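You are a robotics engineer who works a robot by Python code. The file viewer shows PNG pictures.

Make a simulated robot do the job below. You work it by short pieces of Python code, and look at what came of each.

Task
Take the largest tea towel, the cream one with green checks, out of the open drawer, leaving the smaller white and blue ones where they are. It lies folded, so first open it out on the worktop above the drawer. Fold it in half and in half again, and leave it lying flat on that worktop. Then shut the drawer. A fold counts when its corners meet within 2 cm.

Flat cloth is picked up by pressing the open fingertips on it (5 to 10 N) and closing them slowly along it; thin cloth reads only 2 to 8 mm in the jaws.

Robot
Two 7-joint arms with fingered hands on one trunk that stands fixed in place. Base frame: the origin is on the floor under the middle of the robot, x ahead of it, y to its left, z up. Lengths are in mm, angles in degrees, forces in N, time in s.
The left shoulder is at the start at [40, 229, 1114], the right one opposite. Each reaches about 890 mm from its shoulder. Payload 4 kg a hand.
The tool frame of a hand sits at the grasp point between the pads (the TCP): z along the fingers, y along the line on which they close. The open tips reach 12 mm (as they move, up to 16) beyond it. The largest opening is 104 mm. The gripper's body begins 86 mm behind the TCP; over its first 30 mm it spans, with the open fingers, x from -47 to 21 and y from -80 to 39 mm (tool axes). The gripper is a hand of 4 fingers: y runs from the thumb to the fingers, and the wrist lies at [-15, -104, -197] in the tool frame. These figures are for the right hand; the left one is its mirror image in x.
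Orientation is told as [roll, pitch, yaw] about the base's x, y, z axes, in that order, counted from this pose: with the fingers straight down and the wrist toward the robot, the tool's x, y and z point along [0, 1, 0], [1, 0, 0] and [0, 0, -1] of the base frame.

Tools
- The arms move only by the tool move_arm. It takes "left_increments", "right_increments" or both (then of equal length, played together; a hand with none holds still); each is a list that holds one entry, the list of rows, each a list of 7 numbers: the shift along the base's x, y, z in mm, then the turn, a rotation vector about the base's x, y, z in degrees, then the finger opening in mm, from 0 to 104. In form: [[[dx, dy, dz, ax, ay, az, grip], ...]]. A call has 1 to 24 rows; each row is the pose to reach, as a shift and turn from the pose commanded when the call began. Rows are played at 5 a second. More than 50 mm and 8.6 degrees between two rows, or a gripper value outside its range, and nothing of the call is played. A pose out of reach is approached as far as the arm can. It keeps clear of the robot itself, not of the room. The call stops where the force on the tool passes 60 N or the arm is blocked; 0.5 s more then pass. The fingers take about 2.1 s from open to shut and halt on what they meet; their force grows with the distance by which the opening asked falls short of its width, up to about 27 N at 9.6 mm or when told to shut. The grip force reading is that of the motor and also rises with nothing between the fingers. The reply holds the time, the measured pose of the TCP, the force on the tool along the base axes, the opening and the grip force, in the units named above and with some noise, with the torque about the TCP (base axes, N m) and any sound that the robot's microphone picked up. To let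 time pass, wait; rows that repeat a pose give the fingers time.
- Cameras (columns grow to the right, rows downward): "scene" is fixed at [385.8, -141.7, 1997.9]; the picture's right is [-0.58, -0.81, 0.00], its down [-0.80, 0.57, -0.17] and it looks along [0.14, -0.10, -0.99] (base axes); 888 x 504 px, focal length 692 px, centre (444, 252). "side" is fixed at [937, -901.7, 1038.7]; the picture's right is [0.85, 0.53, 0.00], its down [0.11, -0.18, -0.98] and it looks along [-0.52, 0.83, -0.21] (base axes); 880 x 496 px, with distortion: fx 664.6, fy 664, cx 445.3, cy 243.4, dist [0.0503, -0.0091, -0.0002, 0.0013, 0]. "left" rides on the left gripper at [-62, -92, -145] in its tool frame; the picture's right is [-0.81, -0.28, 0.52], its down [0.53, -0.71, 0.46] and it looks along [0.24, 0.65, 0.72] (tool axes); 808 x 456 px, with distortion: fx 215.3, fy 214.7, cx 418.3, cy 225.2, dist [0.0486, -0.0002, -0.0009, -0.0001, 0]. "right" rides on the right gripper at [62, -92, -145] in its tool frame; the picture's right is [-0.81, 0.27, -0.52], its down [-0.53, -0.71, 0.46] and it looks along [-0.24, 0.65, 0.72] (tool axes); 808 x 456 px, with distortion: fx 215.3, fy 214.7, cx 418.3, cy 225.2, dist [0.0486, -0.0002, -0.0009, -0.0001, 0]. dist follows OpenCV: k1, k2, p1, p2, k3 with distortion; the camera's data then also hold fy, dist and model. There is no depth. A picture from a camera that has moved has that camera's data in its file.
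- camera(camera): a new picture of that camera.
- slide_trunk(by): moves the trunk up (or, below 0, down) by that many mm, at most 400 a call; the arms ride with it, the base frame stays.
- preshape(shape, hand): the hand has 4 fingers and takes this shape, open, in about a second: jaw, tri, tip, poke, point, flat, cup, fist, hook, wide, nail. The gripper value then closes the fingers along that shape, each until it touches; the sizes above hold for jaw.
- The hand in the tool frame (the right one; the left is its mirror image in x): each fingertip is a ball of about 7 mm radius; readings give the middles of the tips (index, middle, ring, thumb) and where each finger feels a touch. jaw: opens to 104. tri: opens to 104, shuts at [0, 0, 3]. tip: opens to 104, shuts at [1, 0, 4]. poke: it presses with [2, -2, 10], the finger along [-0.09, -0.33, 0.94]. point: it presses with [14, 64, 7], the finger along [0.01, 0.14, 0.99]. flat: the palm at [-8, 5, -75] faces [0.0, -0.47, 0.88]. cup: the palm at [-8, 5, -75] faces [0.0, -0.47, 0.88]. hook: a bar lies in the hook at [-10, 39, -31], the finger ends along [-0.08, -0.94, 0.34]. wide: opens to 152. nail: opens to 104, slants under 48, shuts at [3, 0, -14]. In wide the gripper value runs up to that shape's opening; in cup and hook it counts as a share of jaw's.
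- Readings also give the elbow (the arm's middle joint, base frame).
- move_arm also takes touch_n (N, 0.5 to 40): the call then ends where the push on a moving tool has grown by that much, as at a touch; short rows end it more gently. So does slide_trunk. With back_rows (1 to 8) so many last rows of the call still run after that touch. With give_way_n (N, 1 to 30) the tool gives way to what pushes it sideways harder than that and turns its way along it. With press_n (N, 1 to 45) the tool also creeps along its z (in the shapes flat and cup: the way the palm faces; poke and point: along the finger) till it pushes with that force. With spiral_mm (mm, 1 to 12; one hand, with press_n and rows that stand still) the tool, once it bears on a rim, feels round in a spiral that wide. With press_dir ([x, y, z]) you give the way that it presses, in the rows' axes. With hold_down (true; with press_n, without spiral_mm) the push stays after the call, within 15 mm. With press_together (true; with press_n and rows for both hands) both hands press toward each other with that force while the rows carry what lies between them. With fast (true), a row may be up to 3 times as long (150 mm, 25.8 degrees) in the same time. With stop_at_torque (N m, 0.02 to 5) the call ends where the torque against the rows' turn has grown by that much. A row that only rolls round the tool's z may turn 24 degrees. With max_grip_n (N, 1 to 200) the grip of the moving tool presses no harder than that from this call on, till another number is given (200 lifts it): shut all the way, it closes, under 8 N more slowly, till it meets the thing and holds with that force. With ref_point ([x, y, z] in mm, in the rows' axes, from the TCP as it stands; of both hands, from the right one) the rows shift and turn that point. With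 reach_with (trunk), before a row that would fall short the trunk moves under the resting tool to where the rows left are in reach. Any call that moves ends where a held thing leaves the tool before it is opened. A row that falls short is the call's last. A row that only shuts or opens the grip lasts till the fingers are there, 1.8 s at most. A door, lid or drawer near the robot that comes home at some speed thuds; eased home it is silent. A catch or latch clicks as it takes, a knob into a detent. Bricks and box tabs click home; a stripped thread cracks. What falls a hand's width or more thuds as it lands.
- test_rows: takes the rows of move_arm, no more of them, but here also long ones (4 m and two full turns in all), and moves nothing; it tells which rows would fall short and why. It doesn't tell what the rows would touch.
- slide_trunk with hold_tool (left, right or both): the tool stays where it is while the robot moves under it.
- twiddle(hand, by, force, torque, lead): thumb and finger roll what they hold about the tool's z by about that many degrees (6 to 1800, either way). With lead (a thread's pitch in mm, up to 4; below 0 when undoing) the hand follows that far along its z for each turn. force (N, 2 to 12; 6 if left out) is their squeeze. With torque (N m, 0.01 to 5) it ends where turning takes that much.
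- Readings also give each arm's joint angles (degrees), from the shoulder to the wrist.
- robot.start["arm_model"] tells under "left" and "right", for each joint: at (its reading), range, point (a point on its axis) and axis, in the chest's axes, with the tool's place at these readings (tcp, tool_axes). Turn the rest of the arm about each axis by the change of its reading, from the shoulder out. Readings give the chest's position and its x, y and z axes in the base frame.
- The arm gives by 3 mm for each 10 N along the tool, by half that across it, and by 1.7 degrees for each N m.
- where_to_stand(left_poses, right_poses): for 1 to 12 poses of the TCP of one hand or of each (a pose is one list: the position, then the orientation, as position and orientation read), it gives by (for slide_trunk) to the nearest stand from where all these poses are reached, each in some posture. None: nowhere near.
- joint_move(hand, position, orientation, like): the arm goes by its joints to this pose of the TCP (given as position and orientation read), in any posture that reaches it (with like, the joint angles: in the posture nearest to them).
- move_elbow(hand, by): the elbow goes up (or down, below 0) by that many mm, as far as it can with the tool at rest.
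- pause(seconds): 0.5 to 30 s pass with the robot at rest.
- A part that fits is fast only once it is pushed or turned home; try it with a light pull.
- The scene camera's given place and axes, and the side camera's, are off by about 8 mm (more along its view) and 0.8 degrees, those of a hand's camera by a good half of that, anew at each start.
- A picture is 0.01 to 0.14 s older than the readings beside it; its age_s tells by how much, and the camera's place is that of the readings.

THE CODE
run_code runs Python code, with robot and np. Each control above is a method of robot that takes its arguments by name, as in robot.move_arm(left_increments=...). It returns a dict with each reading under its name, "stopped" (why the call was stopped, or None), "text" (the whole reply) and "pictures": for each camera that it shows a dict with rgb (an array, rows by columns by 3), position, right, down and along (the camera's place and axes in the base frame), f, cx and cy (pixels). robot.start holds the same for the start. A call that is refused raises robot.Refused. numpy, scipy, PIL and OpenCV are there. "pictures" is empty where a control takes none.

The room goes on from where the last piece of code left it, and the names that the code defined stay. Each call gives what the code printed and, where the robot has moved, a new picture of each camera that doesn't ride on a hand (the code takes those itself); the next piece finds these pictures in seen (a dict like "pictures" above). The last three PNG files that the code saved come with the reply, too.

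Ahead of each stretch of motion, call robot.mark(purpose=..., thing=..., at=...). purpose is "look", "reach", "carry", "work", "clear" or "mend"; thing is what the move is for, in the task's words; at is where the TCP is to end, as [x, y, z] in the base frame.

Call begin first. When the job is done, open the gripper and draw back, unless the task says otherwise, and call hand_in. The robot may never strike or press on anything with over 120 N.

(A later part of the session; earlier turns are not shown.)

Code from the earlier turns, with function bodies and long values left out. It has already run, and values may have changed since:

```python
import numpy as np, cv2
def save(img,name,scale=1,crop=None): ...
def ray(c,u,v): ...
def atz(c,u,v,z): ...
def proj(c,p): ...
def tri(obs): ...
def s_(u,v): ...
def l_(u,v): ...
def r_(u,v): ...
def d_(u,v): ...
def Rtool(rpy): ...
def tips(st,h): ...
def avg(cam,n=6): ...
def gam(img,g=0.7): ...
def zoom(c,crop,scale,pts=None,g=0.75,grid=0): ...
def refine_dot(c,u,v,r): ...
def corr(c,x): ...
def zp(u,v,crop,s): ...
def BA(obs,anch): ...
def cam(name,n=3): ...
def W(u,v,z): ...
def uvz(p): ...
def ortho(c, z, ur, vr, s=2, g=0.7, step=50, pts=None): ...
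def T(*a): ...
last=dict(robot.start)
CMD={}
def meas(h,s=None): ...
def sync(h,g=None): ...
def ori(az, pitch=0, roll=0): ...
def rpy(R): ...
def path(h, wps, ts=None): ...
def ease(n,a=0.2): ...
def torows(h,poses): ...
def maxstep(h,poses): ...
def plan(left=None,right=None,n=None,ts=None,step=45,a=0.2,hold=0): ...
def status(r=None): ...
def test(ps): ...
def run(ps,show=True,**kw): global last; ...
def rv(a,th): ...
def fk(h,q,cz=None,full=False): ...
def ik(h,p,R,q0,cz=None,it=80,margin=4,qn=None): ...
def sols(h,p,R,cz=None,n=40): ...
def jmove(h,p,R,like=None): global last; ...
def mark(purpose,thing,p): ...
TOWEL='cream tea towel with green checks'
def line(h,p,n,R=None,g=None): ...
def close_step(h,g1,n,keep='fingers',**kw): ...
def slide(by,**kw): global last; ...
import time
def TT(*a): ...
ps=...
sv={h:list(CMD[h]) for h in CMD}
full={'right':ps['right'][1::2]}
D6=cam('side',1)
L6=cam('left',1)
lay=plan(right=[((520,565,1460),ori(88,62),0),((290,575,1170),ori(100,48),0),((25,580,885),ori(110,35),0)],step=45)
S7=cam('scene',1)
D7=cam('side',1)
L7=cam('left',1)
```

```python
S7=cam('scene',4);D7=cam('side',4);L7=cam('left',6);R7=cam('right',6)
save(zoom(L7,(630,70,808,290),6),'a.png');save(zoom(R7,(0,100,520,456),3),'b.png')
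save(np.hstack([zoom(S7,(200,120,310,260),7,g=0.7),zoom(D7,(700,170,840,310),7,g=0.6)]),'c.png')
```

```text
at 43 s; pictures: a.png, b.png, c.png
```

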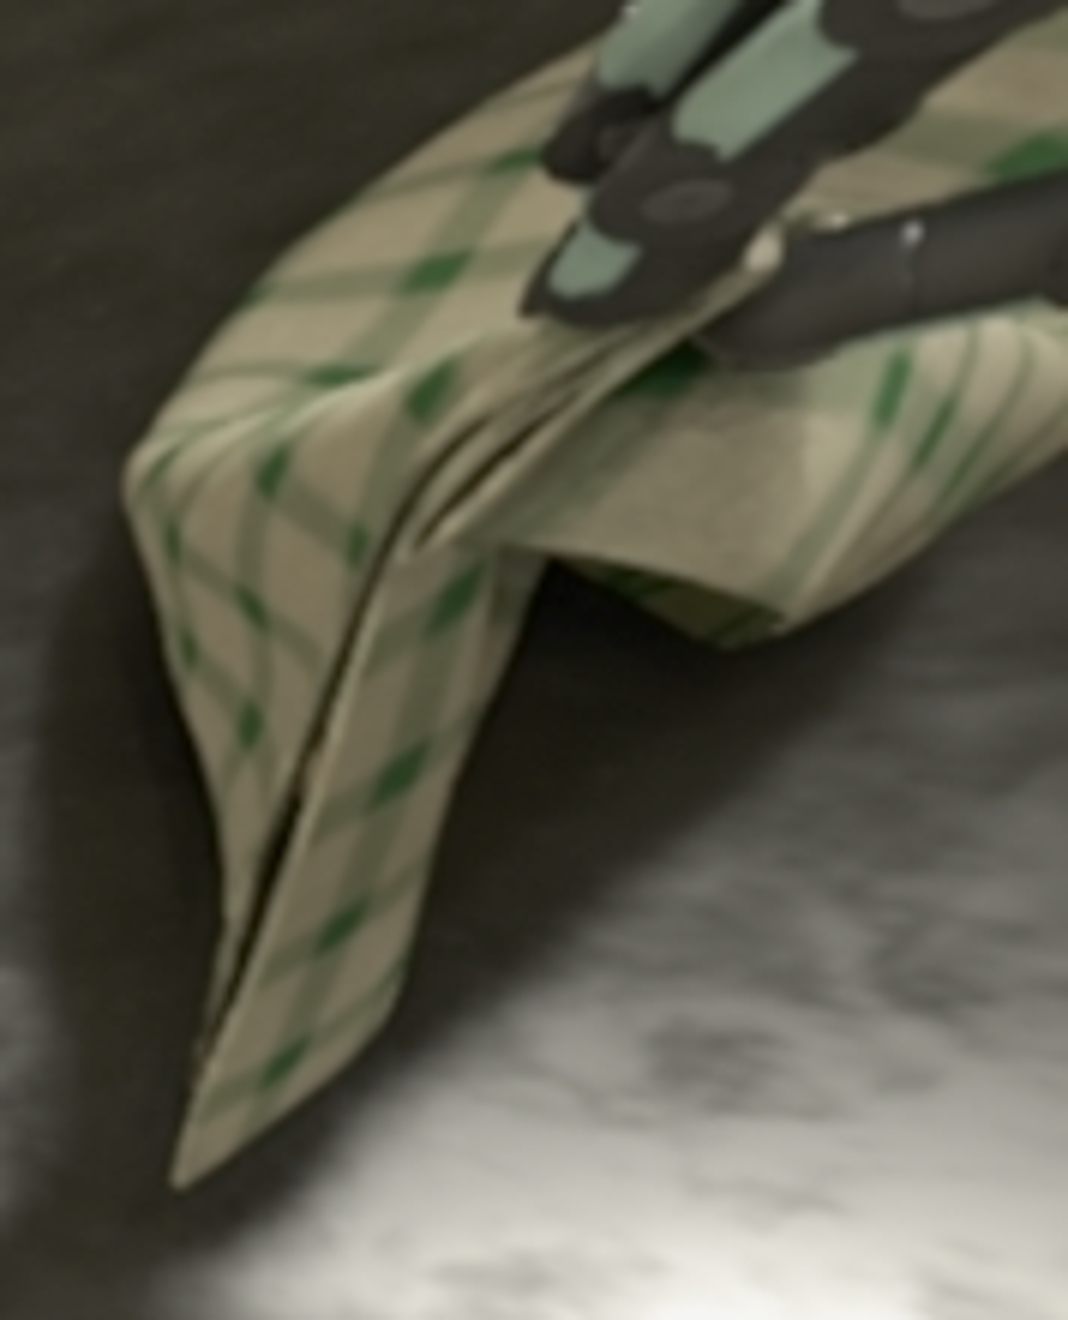

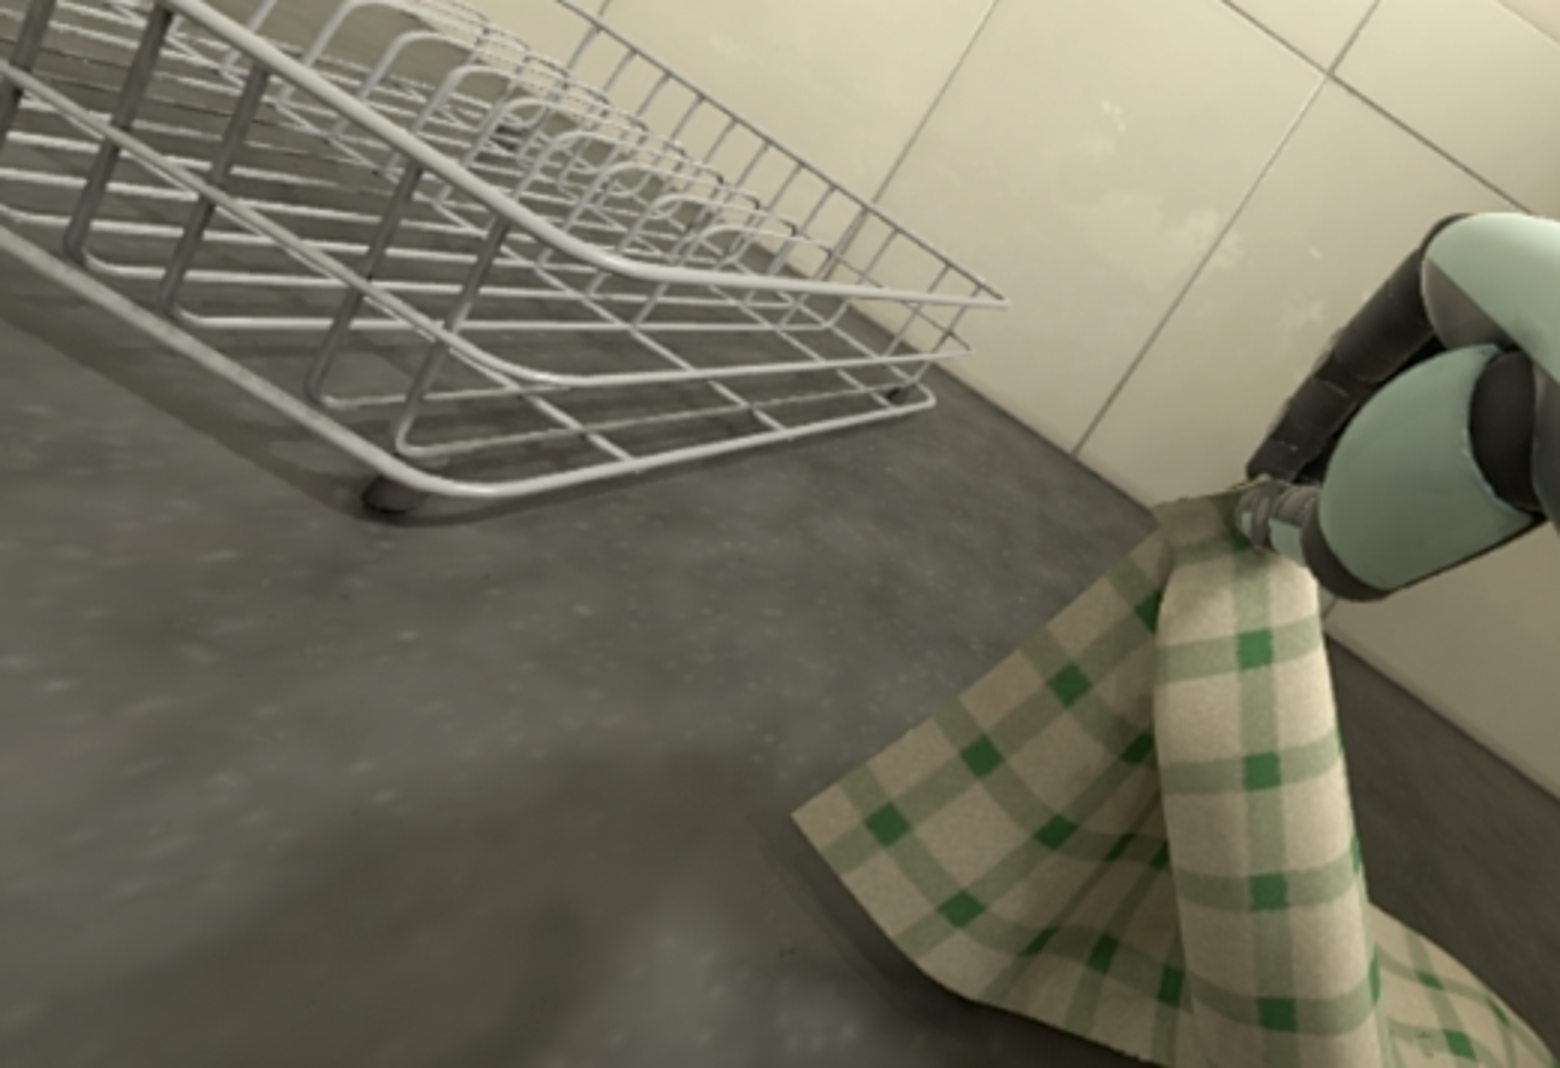

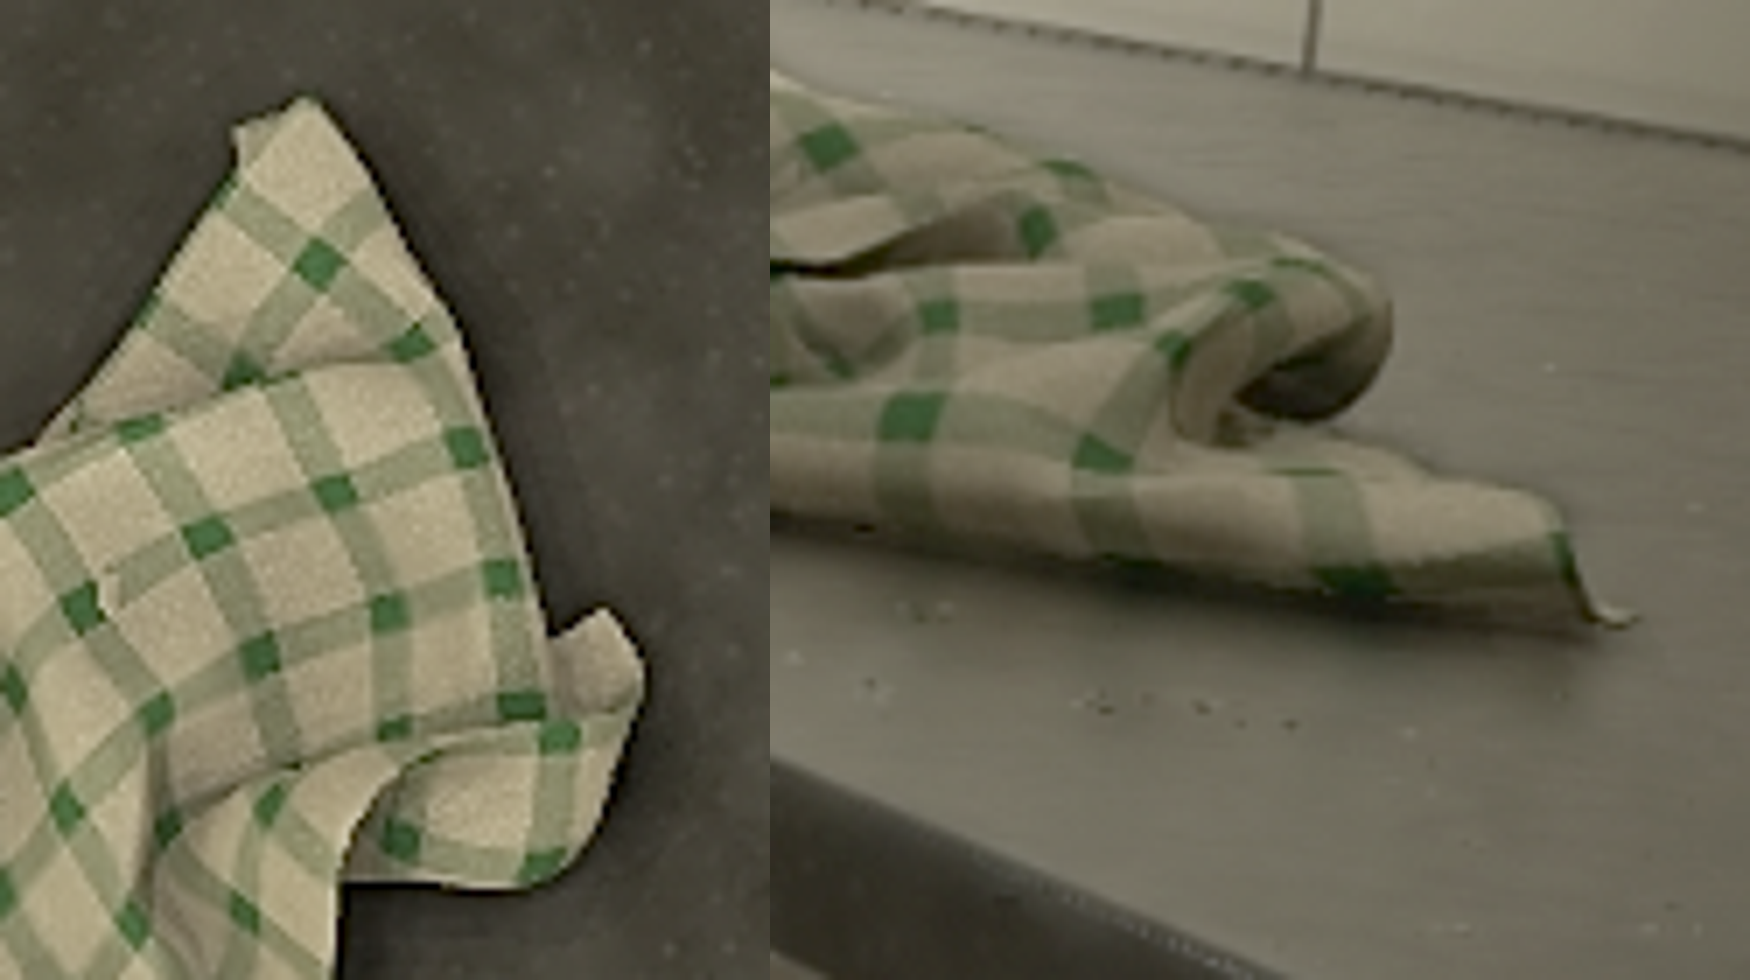

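```python
l=lambda u,v:(L7,*zp(u,v,(630,70),6)); rr=lambda u,v:(R7,*zp(u,v,(0,100),3))
print('tip',TT(l(178,1187),rr(792,817)))
print('dot1',TT(l(287,1062),rr(886,822)))
print('dot2',TT(l(340,930),rr(980,756)))
print('dot3',TT(l(400,772),rr(1067,684)))
print('low edge',TT(l(400,985),rr(950,985)))
print('crease end',TT(l(410,555),rr(1155,505)))
print('far tip',TT((S7,*zp(305,100,(200,120),7)),(D7,*zp(1555-770,515,(700,170),7))),TT((S7,*zp(235,130,(200,120),7)),(D7,*zp(1640-770,620,(700,170),7))))
print(TT((S7,*zp(605,610,(200,120),7)),(D7,*zp(598,727,(480,0),3))))
print('rack foot',TT((R7,*zp(388,510,(0,100),3)),(D7,*zp(279,540,(480,0),3))),'rim',TT((R7,*zp(630,268,(0,100),3)),(L6,530,316)),TT((R7,*zp(1005,302,(0,100),3)),(L6,416,215)))
```

```text
tip (array([124.2, 588.7, 884.8]), [1.2, 1.2])
dot1 (array([149.2, 587. , 902. ]), [0.7, 0.7])
dot2 (array([160.8, 589.1, 933.1]), [1.2, 1.2])
dot3 (array([170.6, 590.8, 966.5]), [0.5, 0.5])
low edge (array([193.9, 589.4, 869.3]), [0.5, 0.5])
crease end (array([ 161. ,  593.3, 1026.8]), [1.1, 1.1])
far tip (array([688.3, 577.2, 882.1]), [0.0, 0.0]) (array([683.4, 599.6, 862.7]), [0.1, 0.1])
(array([580.4, 485.2, 864.6]), [0.1, 0.1])
rack foot (array([-59.5, 626.4, 861.1]), [0.6, 0.6]) rim (array([-34.1, 619.3, 982.8]), [4.1, 4.1]) (array([-30.4, 905.1, 986.3]), [0.6, 0.6])
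at 43 s; pictures: none, as the robot has not moved
```

```python
mark('carry',TOWEL,(180,425,888))
ps=plan(right=[((186,520,1036),None,0),((184,460,990),None,0),((182,428,930),None,0),((180,422,890),None,0)],step=28)
test(ps)
r=run(ps)
S8=cam('scene',3);D8=cam('side',3);L8=cam('left',4);R8=cam('right',4)
save(ortho(S8,863,(50,750),(350,800),2),'a.png');save(zoom(L8,(560,100,808,400),4),'b.png');save(zoom(R8,(150,100,550,400),3.5),'c.png')
```

```text
11 rows: every row is in reach
right fingertips at the last pose, as now bent (base frame): [[429.0, 185.0, 893.0], [439.0, 177.0, 891.0], [450.0, 163.0, 889.0], [424.0, 172.0, 884.0]]
t 45.6 chest z 1297.5
left uvz [ -81.   651.2 1129.4] rpy [0.0, -10.0, 25.1] F [ 0.1 -0.7 -0.1] w 71.4 gf 0.0 elbow [-352.   378.1 1108.3] q [-13.8, 52.9, 44.2, 131.9, 45.6, -92.2, 30.3]
right uvz [178.8 421.9 887.4] rpy [0.0, -43.0, 59.1] F [ 1.1 -0.1  0.4] w 3.5 gf 26.9 elbow [316.1 -94.4 977.3] q [18.5, 14.8, -63.2, 97.2, 6.4, -12.6, 16.3]
at 46 s; pictures: scene, side, a.png, b.png, c.png
```

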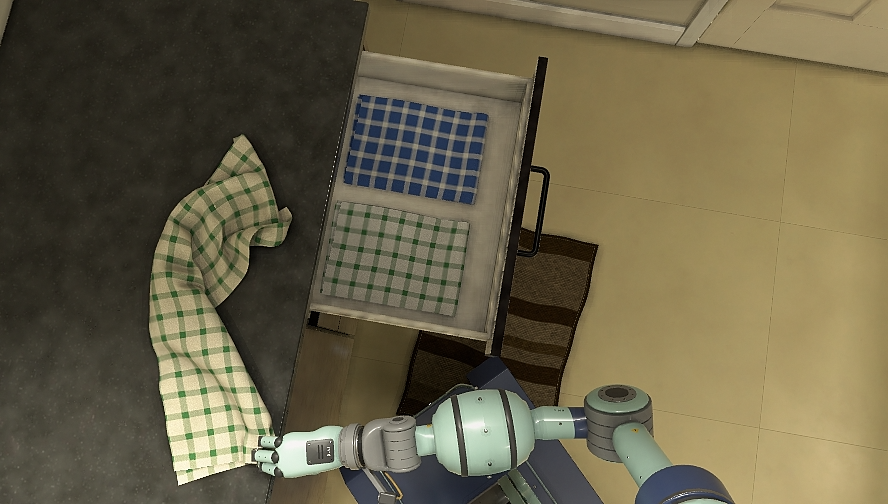

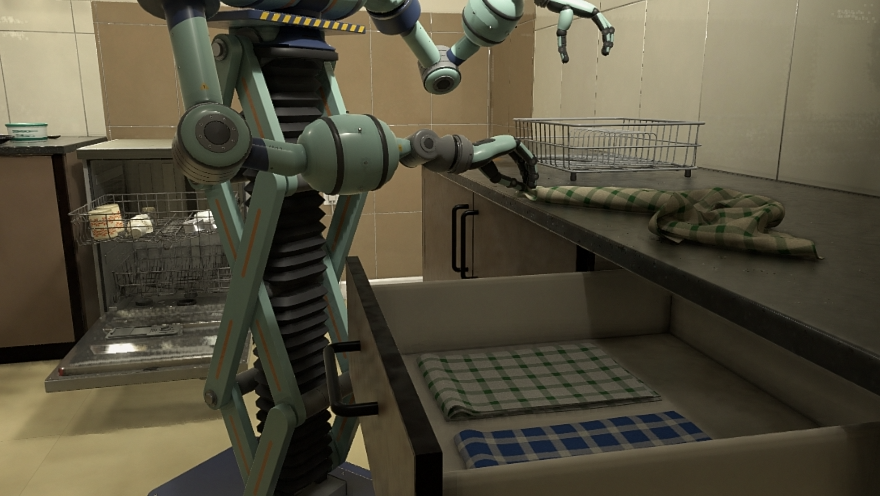

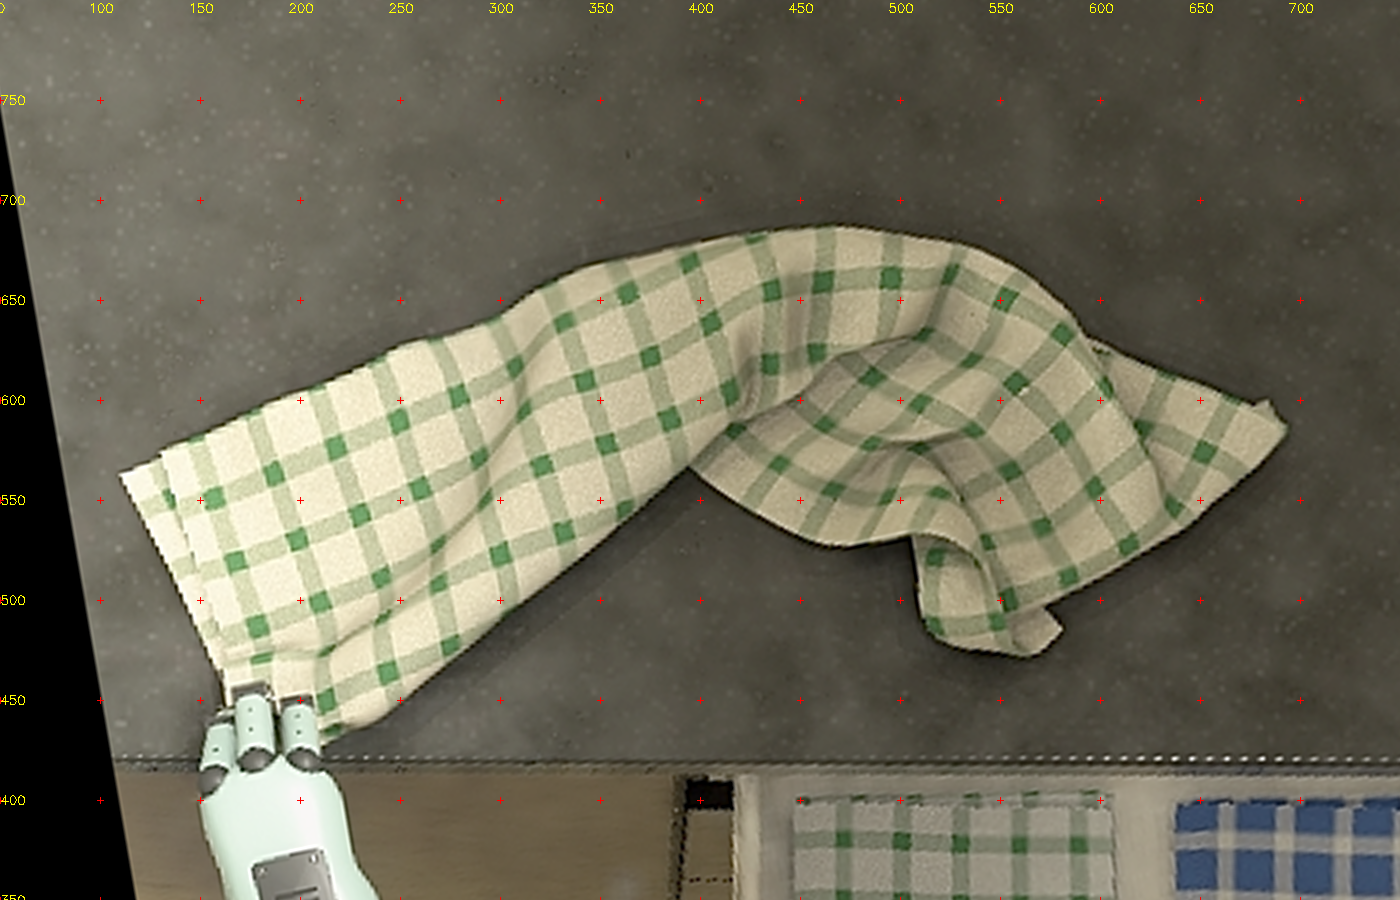

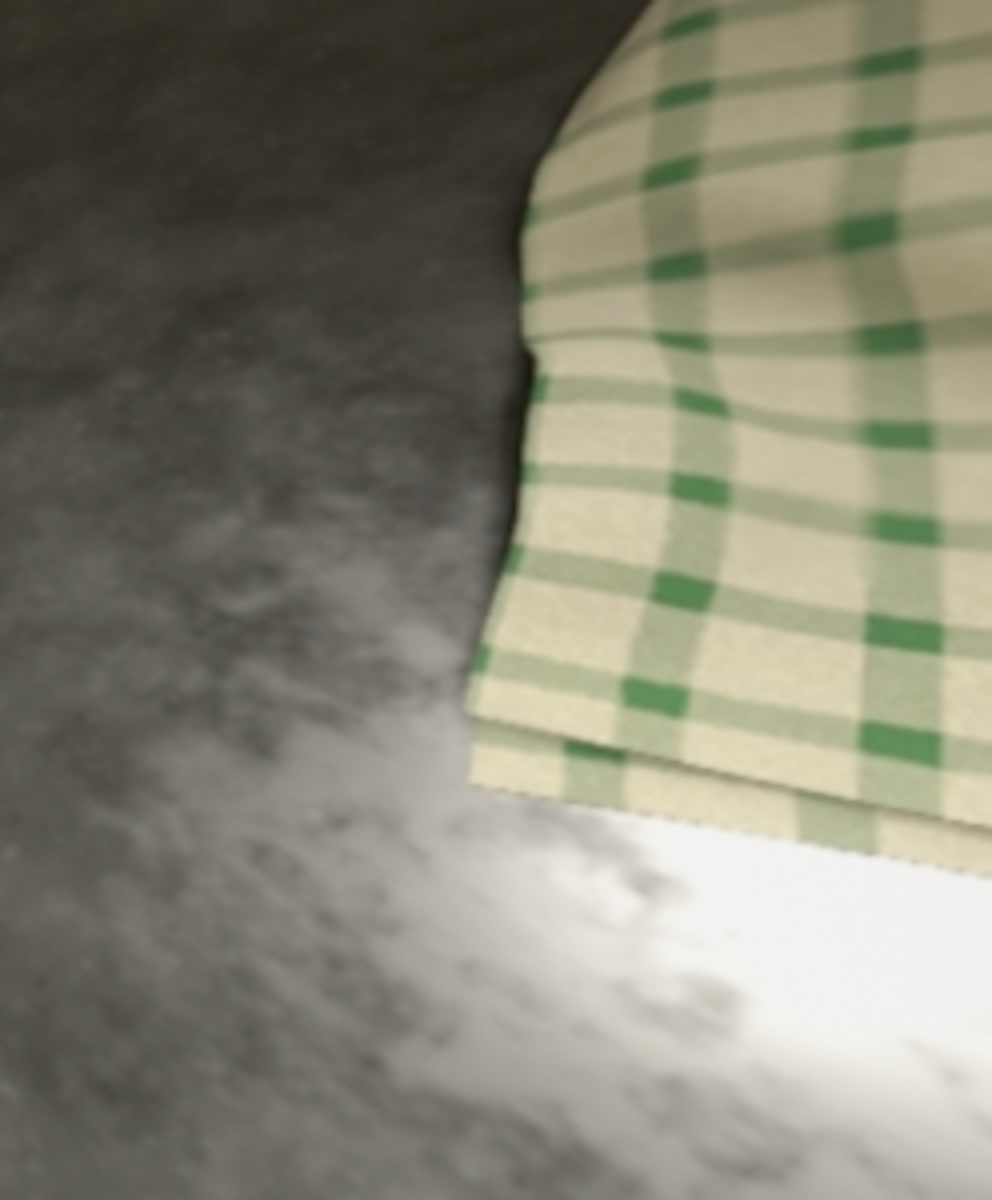

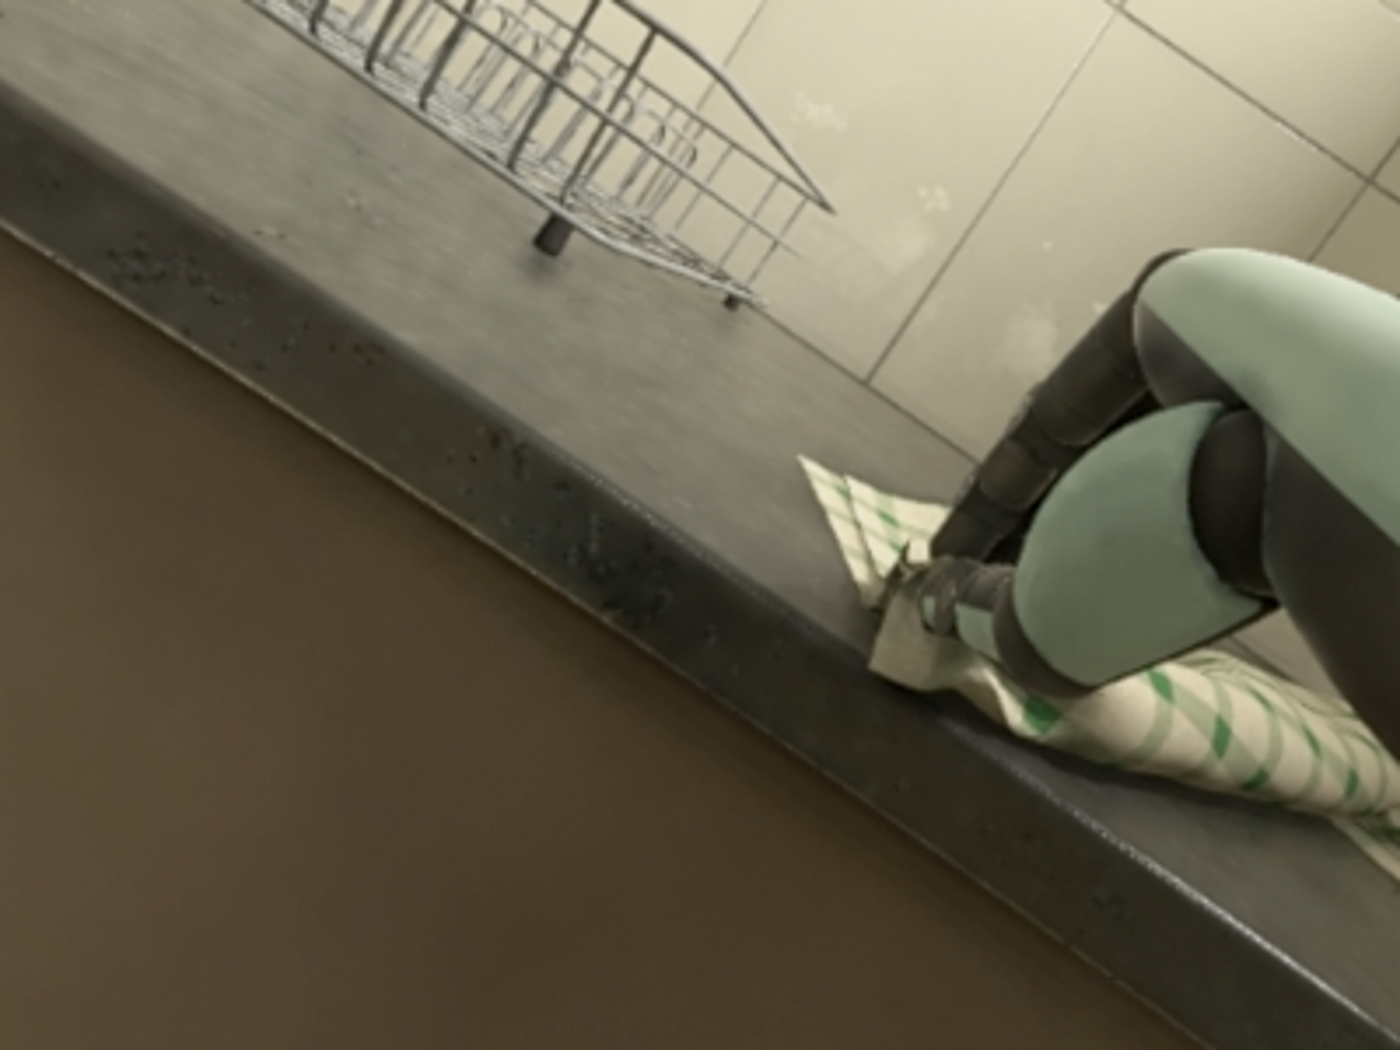

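```python
print(TT((L8,*zp(467,712,(560,100),4)),(R8,*zp(848,476,(150,100),3.5)),(S8,*proj(S8,W(130,574,863)))),TT((L8,*zp(471,785,(560,100),4)),(R8,*zp(799,455,(150,100),3.5)),(S8,*proj(S8,W(110,563,863)))))
ps=plan(left=[((70,605,1085),ori(45,4),58),((155,581,985),ori(29),48),((171,577,897),ori(25),46)])
test(ps)
mark('reach','top corner of the tea towel',(171,577,873))
r=run(ps)
L9=cam('left',4)
tp=uvz(tips(last,'left'));print(tp)
save(ortho(L9,864,(80,280),(470,660),5,step=20,pts=tp),'a.png');save(zoom(L9,(300,100,650,420),3.5),'b.png')
```

```text
(array([131.2, 574.6, 862.4]), [1.1, 2.3, 1.4]) (array([110.2, 564.2, 860. ]), [0.7, 1.4, 0.8])
11 rows: every row is in reach
left fingertips at the last pose, as now bent (base frame): [[565.0, 270.0, 894.0], [571.0, 286.0, 894.0], [577.0, 301.0, 898.0], [487.0, 304.0, 895.0]]
t 48.4 chest z 1297.5
left uvz [168.7 577.1 899. ] rpy [-0.2, 0.3, -19.9] F [-0.1  0.4 -0.2] w 46.6 gf 0.1 elbow [-241.6  429.8 1071. ] q [15.9, 47.2, -24.0, 107.2, 43.4, -62.0, 10.3]
right uvz [178.7 421.9 887.8] rpy [0.0, -43.0, 59.1] F [ 0.1 -0.6 -0.2] w 3.5 gf 26.8 elbow [316.1 -94.4 977.3] q [18.5, 14.8, -63.2, 97.4, 6.4, -12.8, 16.3]
[[197.7 584.8 895.5]
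 [192.5 599.6 894.4]
 [186.  614.1 898.2]
 [140.8 563.7 896.9]]
at 48 s; pictures: scene, side, a.png, b.png
```

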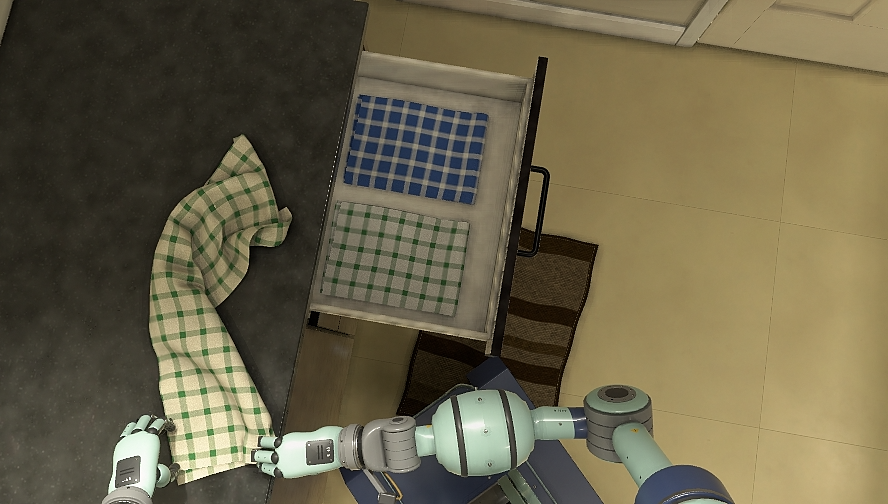

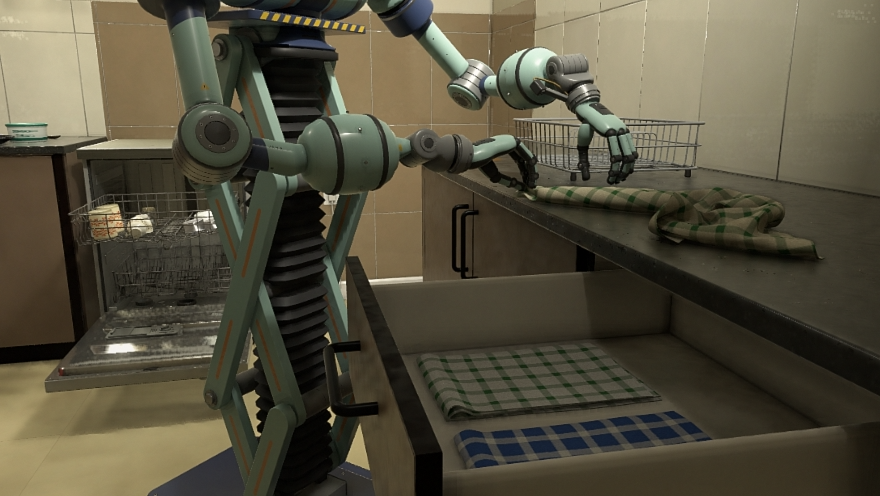

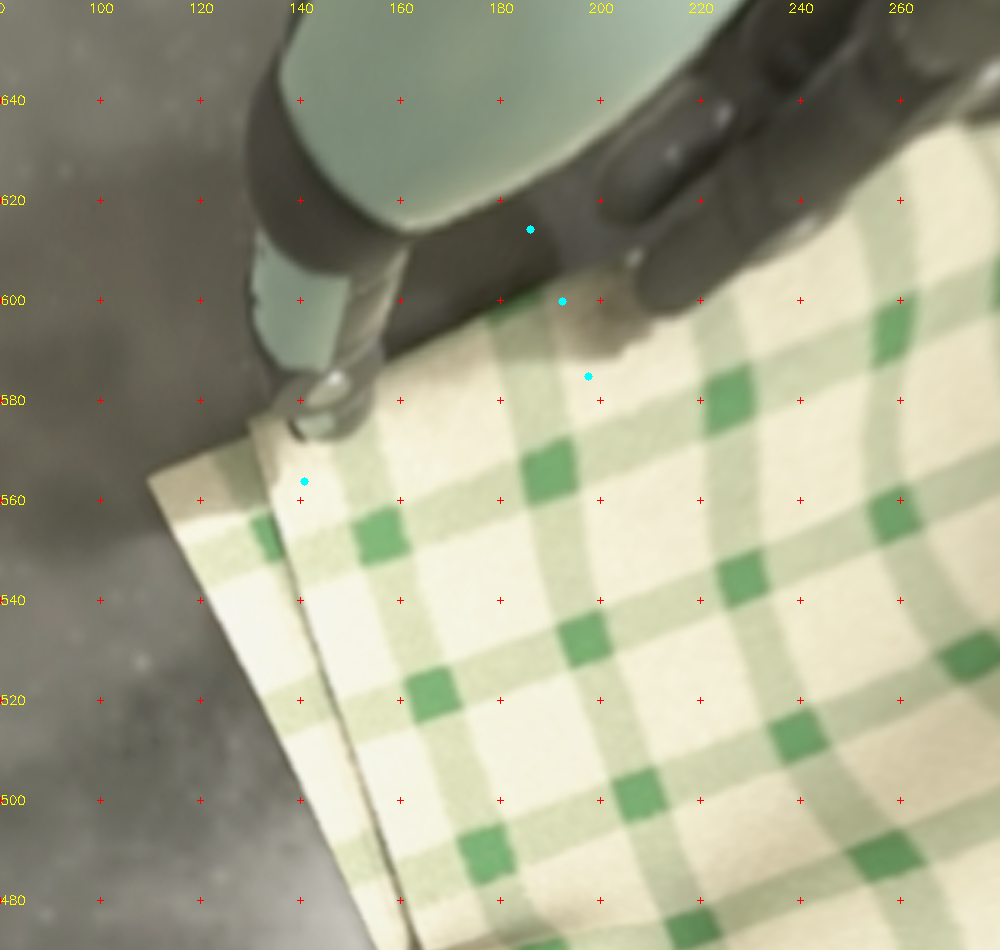

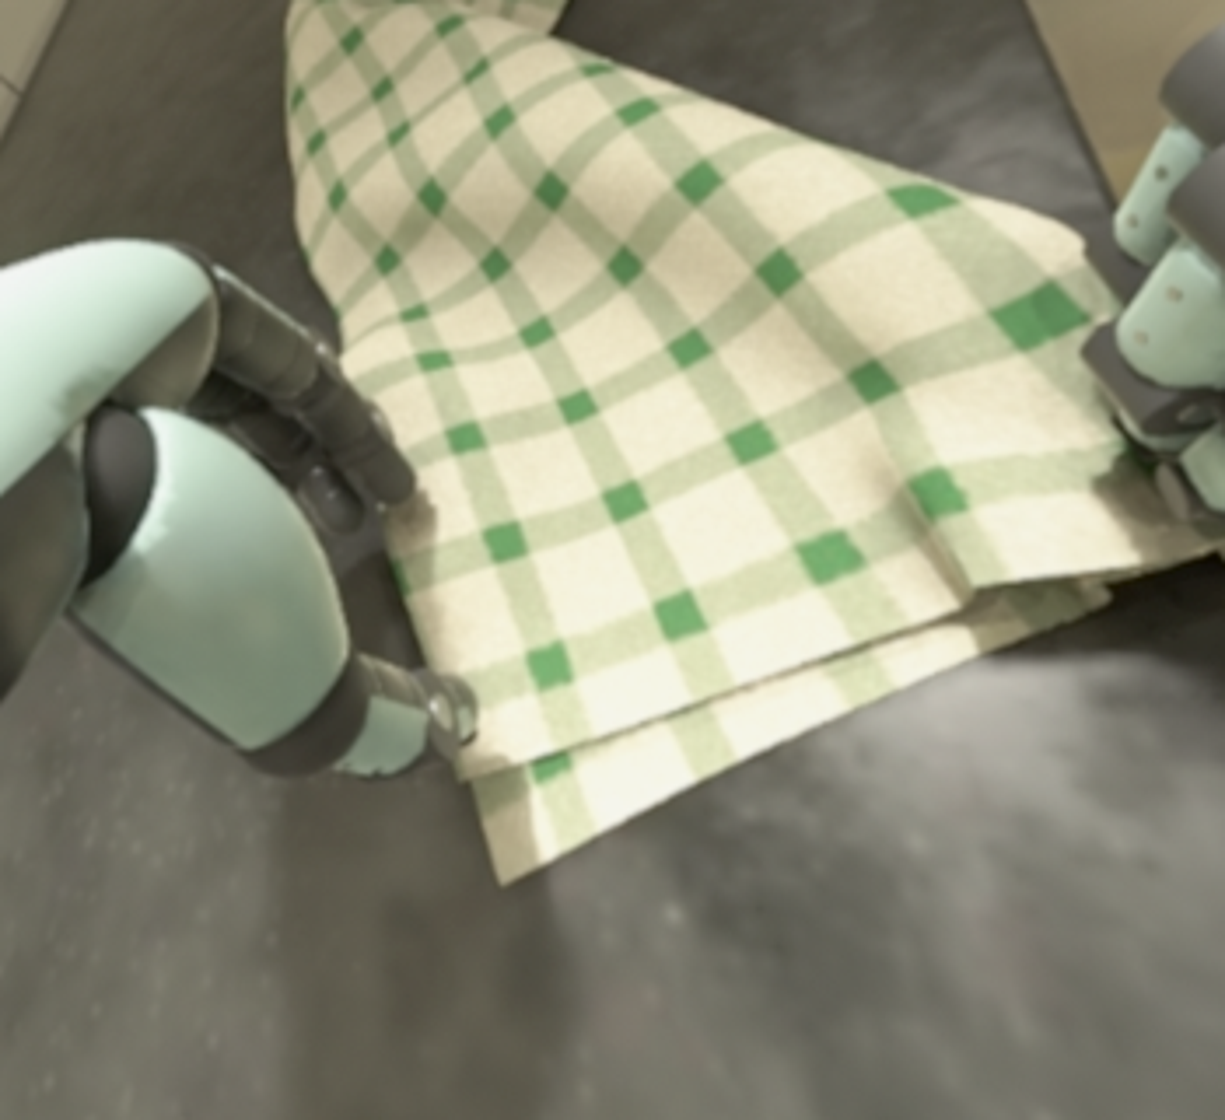

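```python
r=run(plan(left=[((175,575,880),ori(25,2),None),((175,575,864),None,None)],n=14,ts=[4/14,1],a=0),touch_n=3)
print(uvz(tips(last,'left')))
mark('work','top corner of the tea towel',(185,580,873))
r=close_step('left',24,6,press_n=4)
print(uvz(tips(last,'left')))
L9=cam('left',3);R9=cam('right',3)
save(zoom(L9,(370,180,560,380),6,g=1.3),'a.png');save(zoom(R9,(340,180,460,300),8,g=1.2),'b.png')
```

```text
STOPPED stopped in row 9 (left hand): the force on the tool changed by as much as was asked; the commanded pose now lies on the row's line, as far along as the tool got
t 50.6 chest z 1297.5
left uvz [175.9 574.9 876.2] rpy [0.0, -1.8, -20.1] F [-0.4  0.4  0.5] w 46.5 gf 0.0 elbow [-233.6  421.8 1061. ] q [13.8, 45.5, -24.5, 105.3, 41.0, -57.3, 9.5]
right uvz [178.6 423.9 888. ] rpy [0.0, -43.0, 59.1] F [0. 0. 0.] w 3.5 gf 27.5 elbow [316.1 -94.4 977.3] q [18.6, 14.9, -63.2, 97.4, 6.5, -12.8, 16.3]
[[205.  582.6 873.7]
 [199.9 597.4 872.8]
 [193.3 611.9 876.7]
 [148.1 561.7 872.9]]
t 52.3 chest z 1296.8
left uvz [185.9 580.5 874. ] rpy [-0.1, -2.1, -20.2] F [1.1 0.8 8.3] w 22.2 gf 0.1 elbow [-225.2  421.5 1056.3] q [15.8, 44.0, -25.4, 102.8, 40.8, -57.1, 8.5]
right uvz [178.5 423.2 888.3] rpy [0.0, -43.0, 59.1] F [ 0.7 -1.  -0.2] w 3.5 gf 27.0 elbow [316.1 -94.4 977.3] q [18.6, 14.9, -63.2, 97.4, 6.5, -12.8, 16.3]
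[[205.9 582.7 870.9]
 [198.5 598.5 870.8]
 [192.7 613.2 874.6]
 [168.4 572.8 870.3]]
at 53 s; pictures: scene, side, a.png, b.png
```

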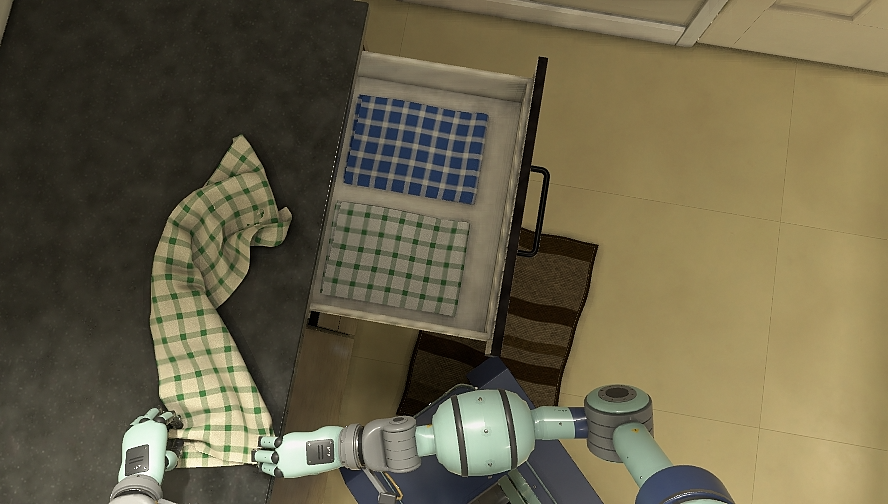

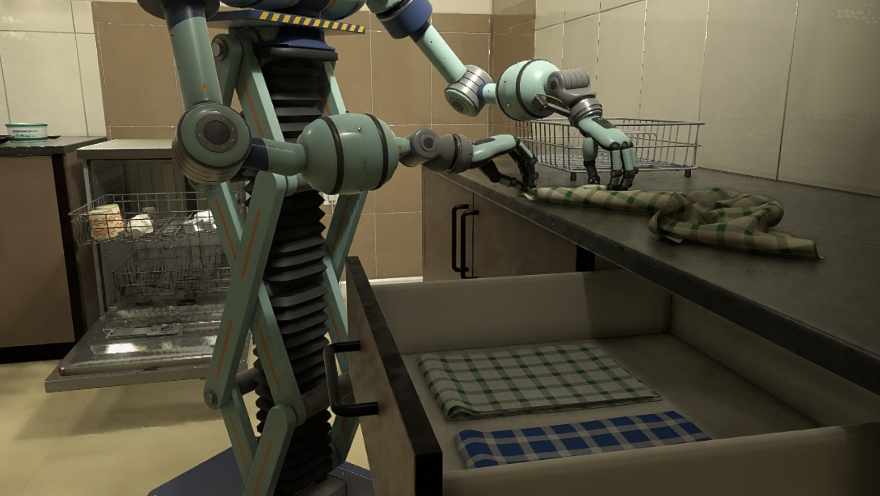

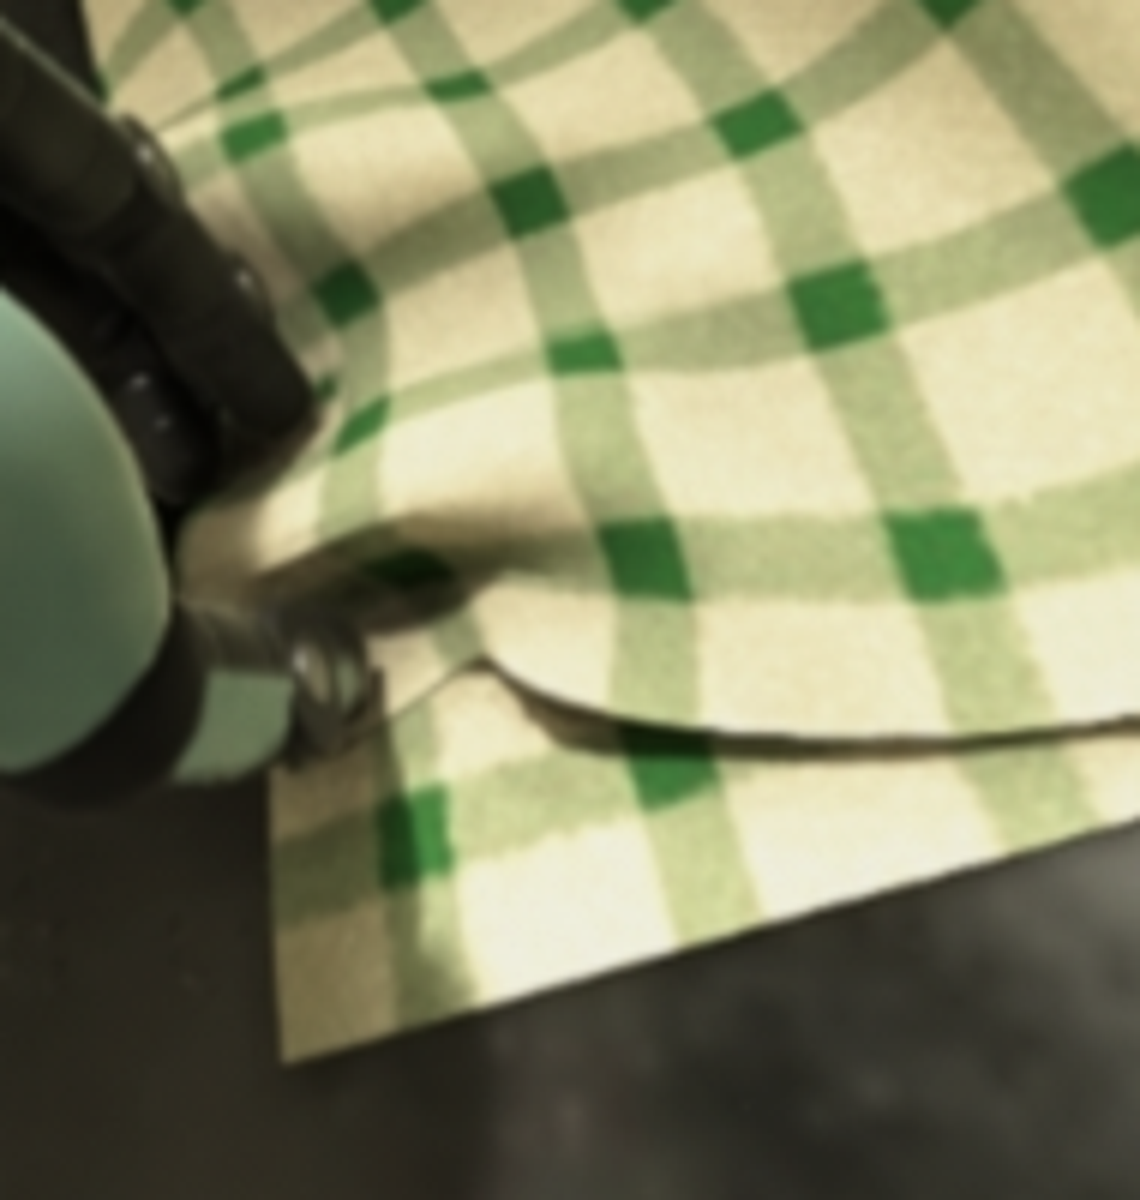

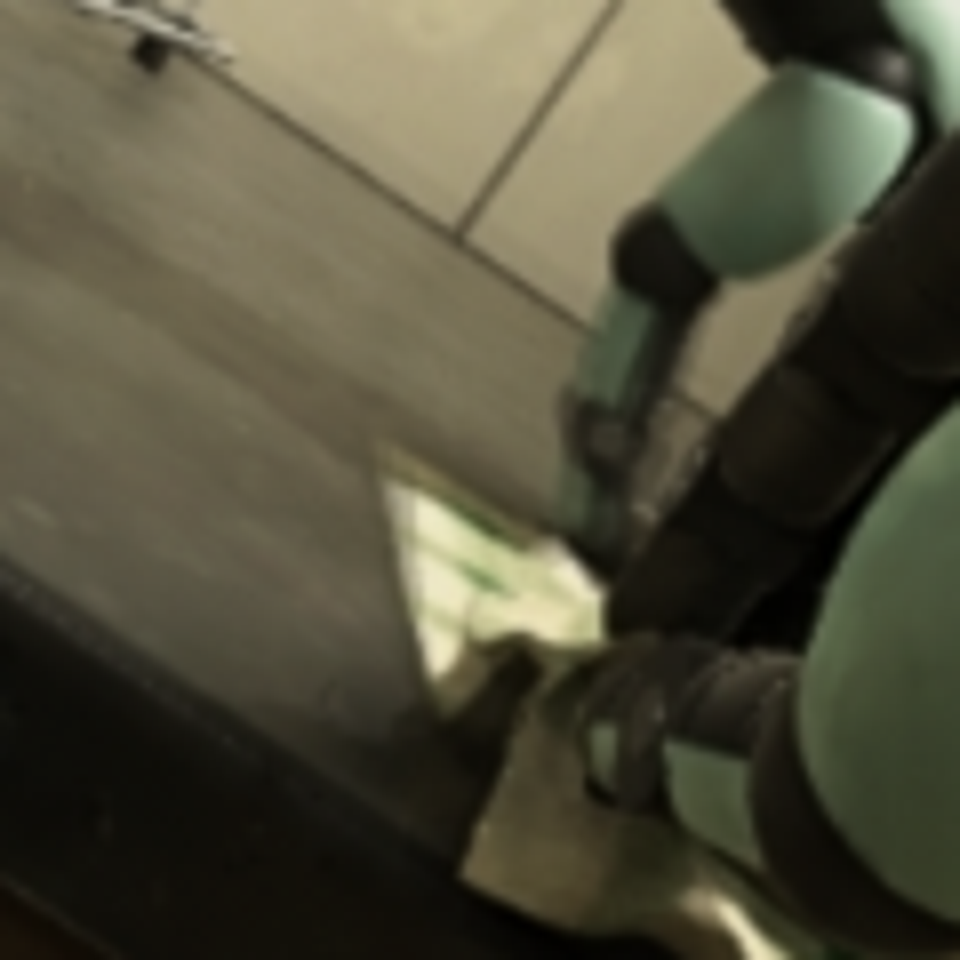

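```python
r=close_step('left',0,6,keep='mid',press_n=4)
print(last['left_fingertips'])
L9=cam('left',3)
save(zoom(L9,(370,180,560,380),5,g=1.3),'a.png')
ps=plan(left=[((188,582,885),None,0),((205,605,950),ori(40,5),0),((240,655,1020),ori(66,18),0),((245,660,1030),ori(70,20),0)],
        right=[((179,421,889),None,35),((172,415,925),ori(106,35),46),((152,470,935),ori(112,15),46),((137,527,900),ori(115,2),46)],ts=[.2,.45,.75,1],step=35)
test(ps)
```

```text
t 55.2 chest z 1297.5
left uvz [184.2 580.8 872.9] rpy [-0.1, -2.2, -20.1] F [-0.6  1.3  5.3] w 8.2 gf 27.0 elbow [-227.4  417.4 1058. ] q [15.6, 44.1, -25.3, 102.9, 40.8, -56.9, 8.5]
right uvz [178.5 423.6 888.2] rpy [-0.1, -43.0, 59.1] F [ 0.1 -0.1  0.3] w 3.5 gf 26.8 elbow [318.9 -90.6 978.1] q [18.6, 14.9, -63.2, 97.4, 6.5, -12.8, 16.3]
[[-4.7, 10.7, 3.2], [11.0, 9.7, 2.9], [26.0, 6.5, 0.0], [-0.1, -4.4, -0.7]]
14 rows: every row is in reach
left fingertips at the last pose, as now bent (base frame): [[651.0, 295.0, 1028.0], [643.0, 308.0, 1027.0], [633.0, 322.0, 1029.0], [635.0, 293.0, 1026.0]]
right fingertips at the last pose, as now bent (base frame): [[471.0, 290.0, 895.0], [483.0, 284.0, 894.0], [496.0, 273.0, 897.0], [468.0, 276.0, 897.0]]
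at 55 s; pictures: scene, side, a.png
```

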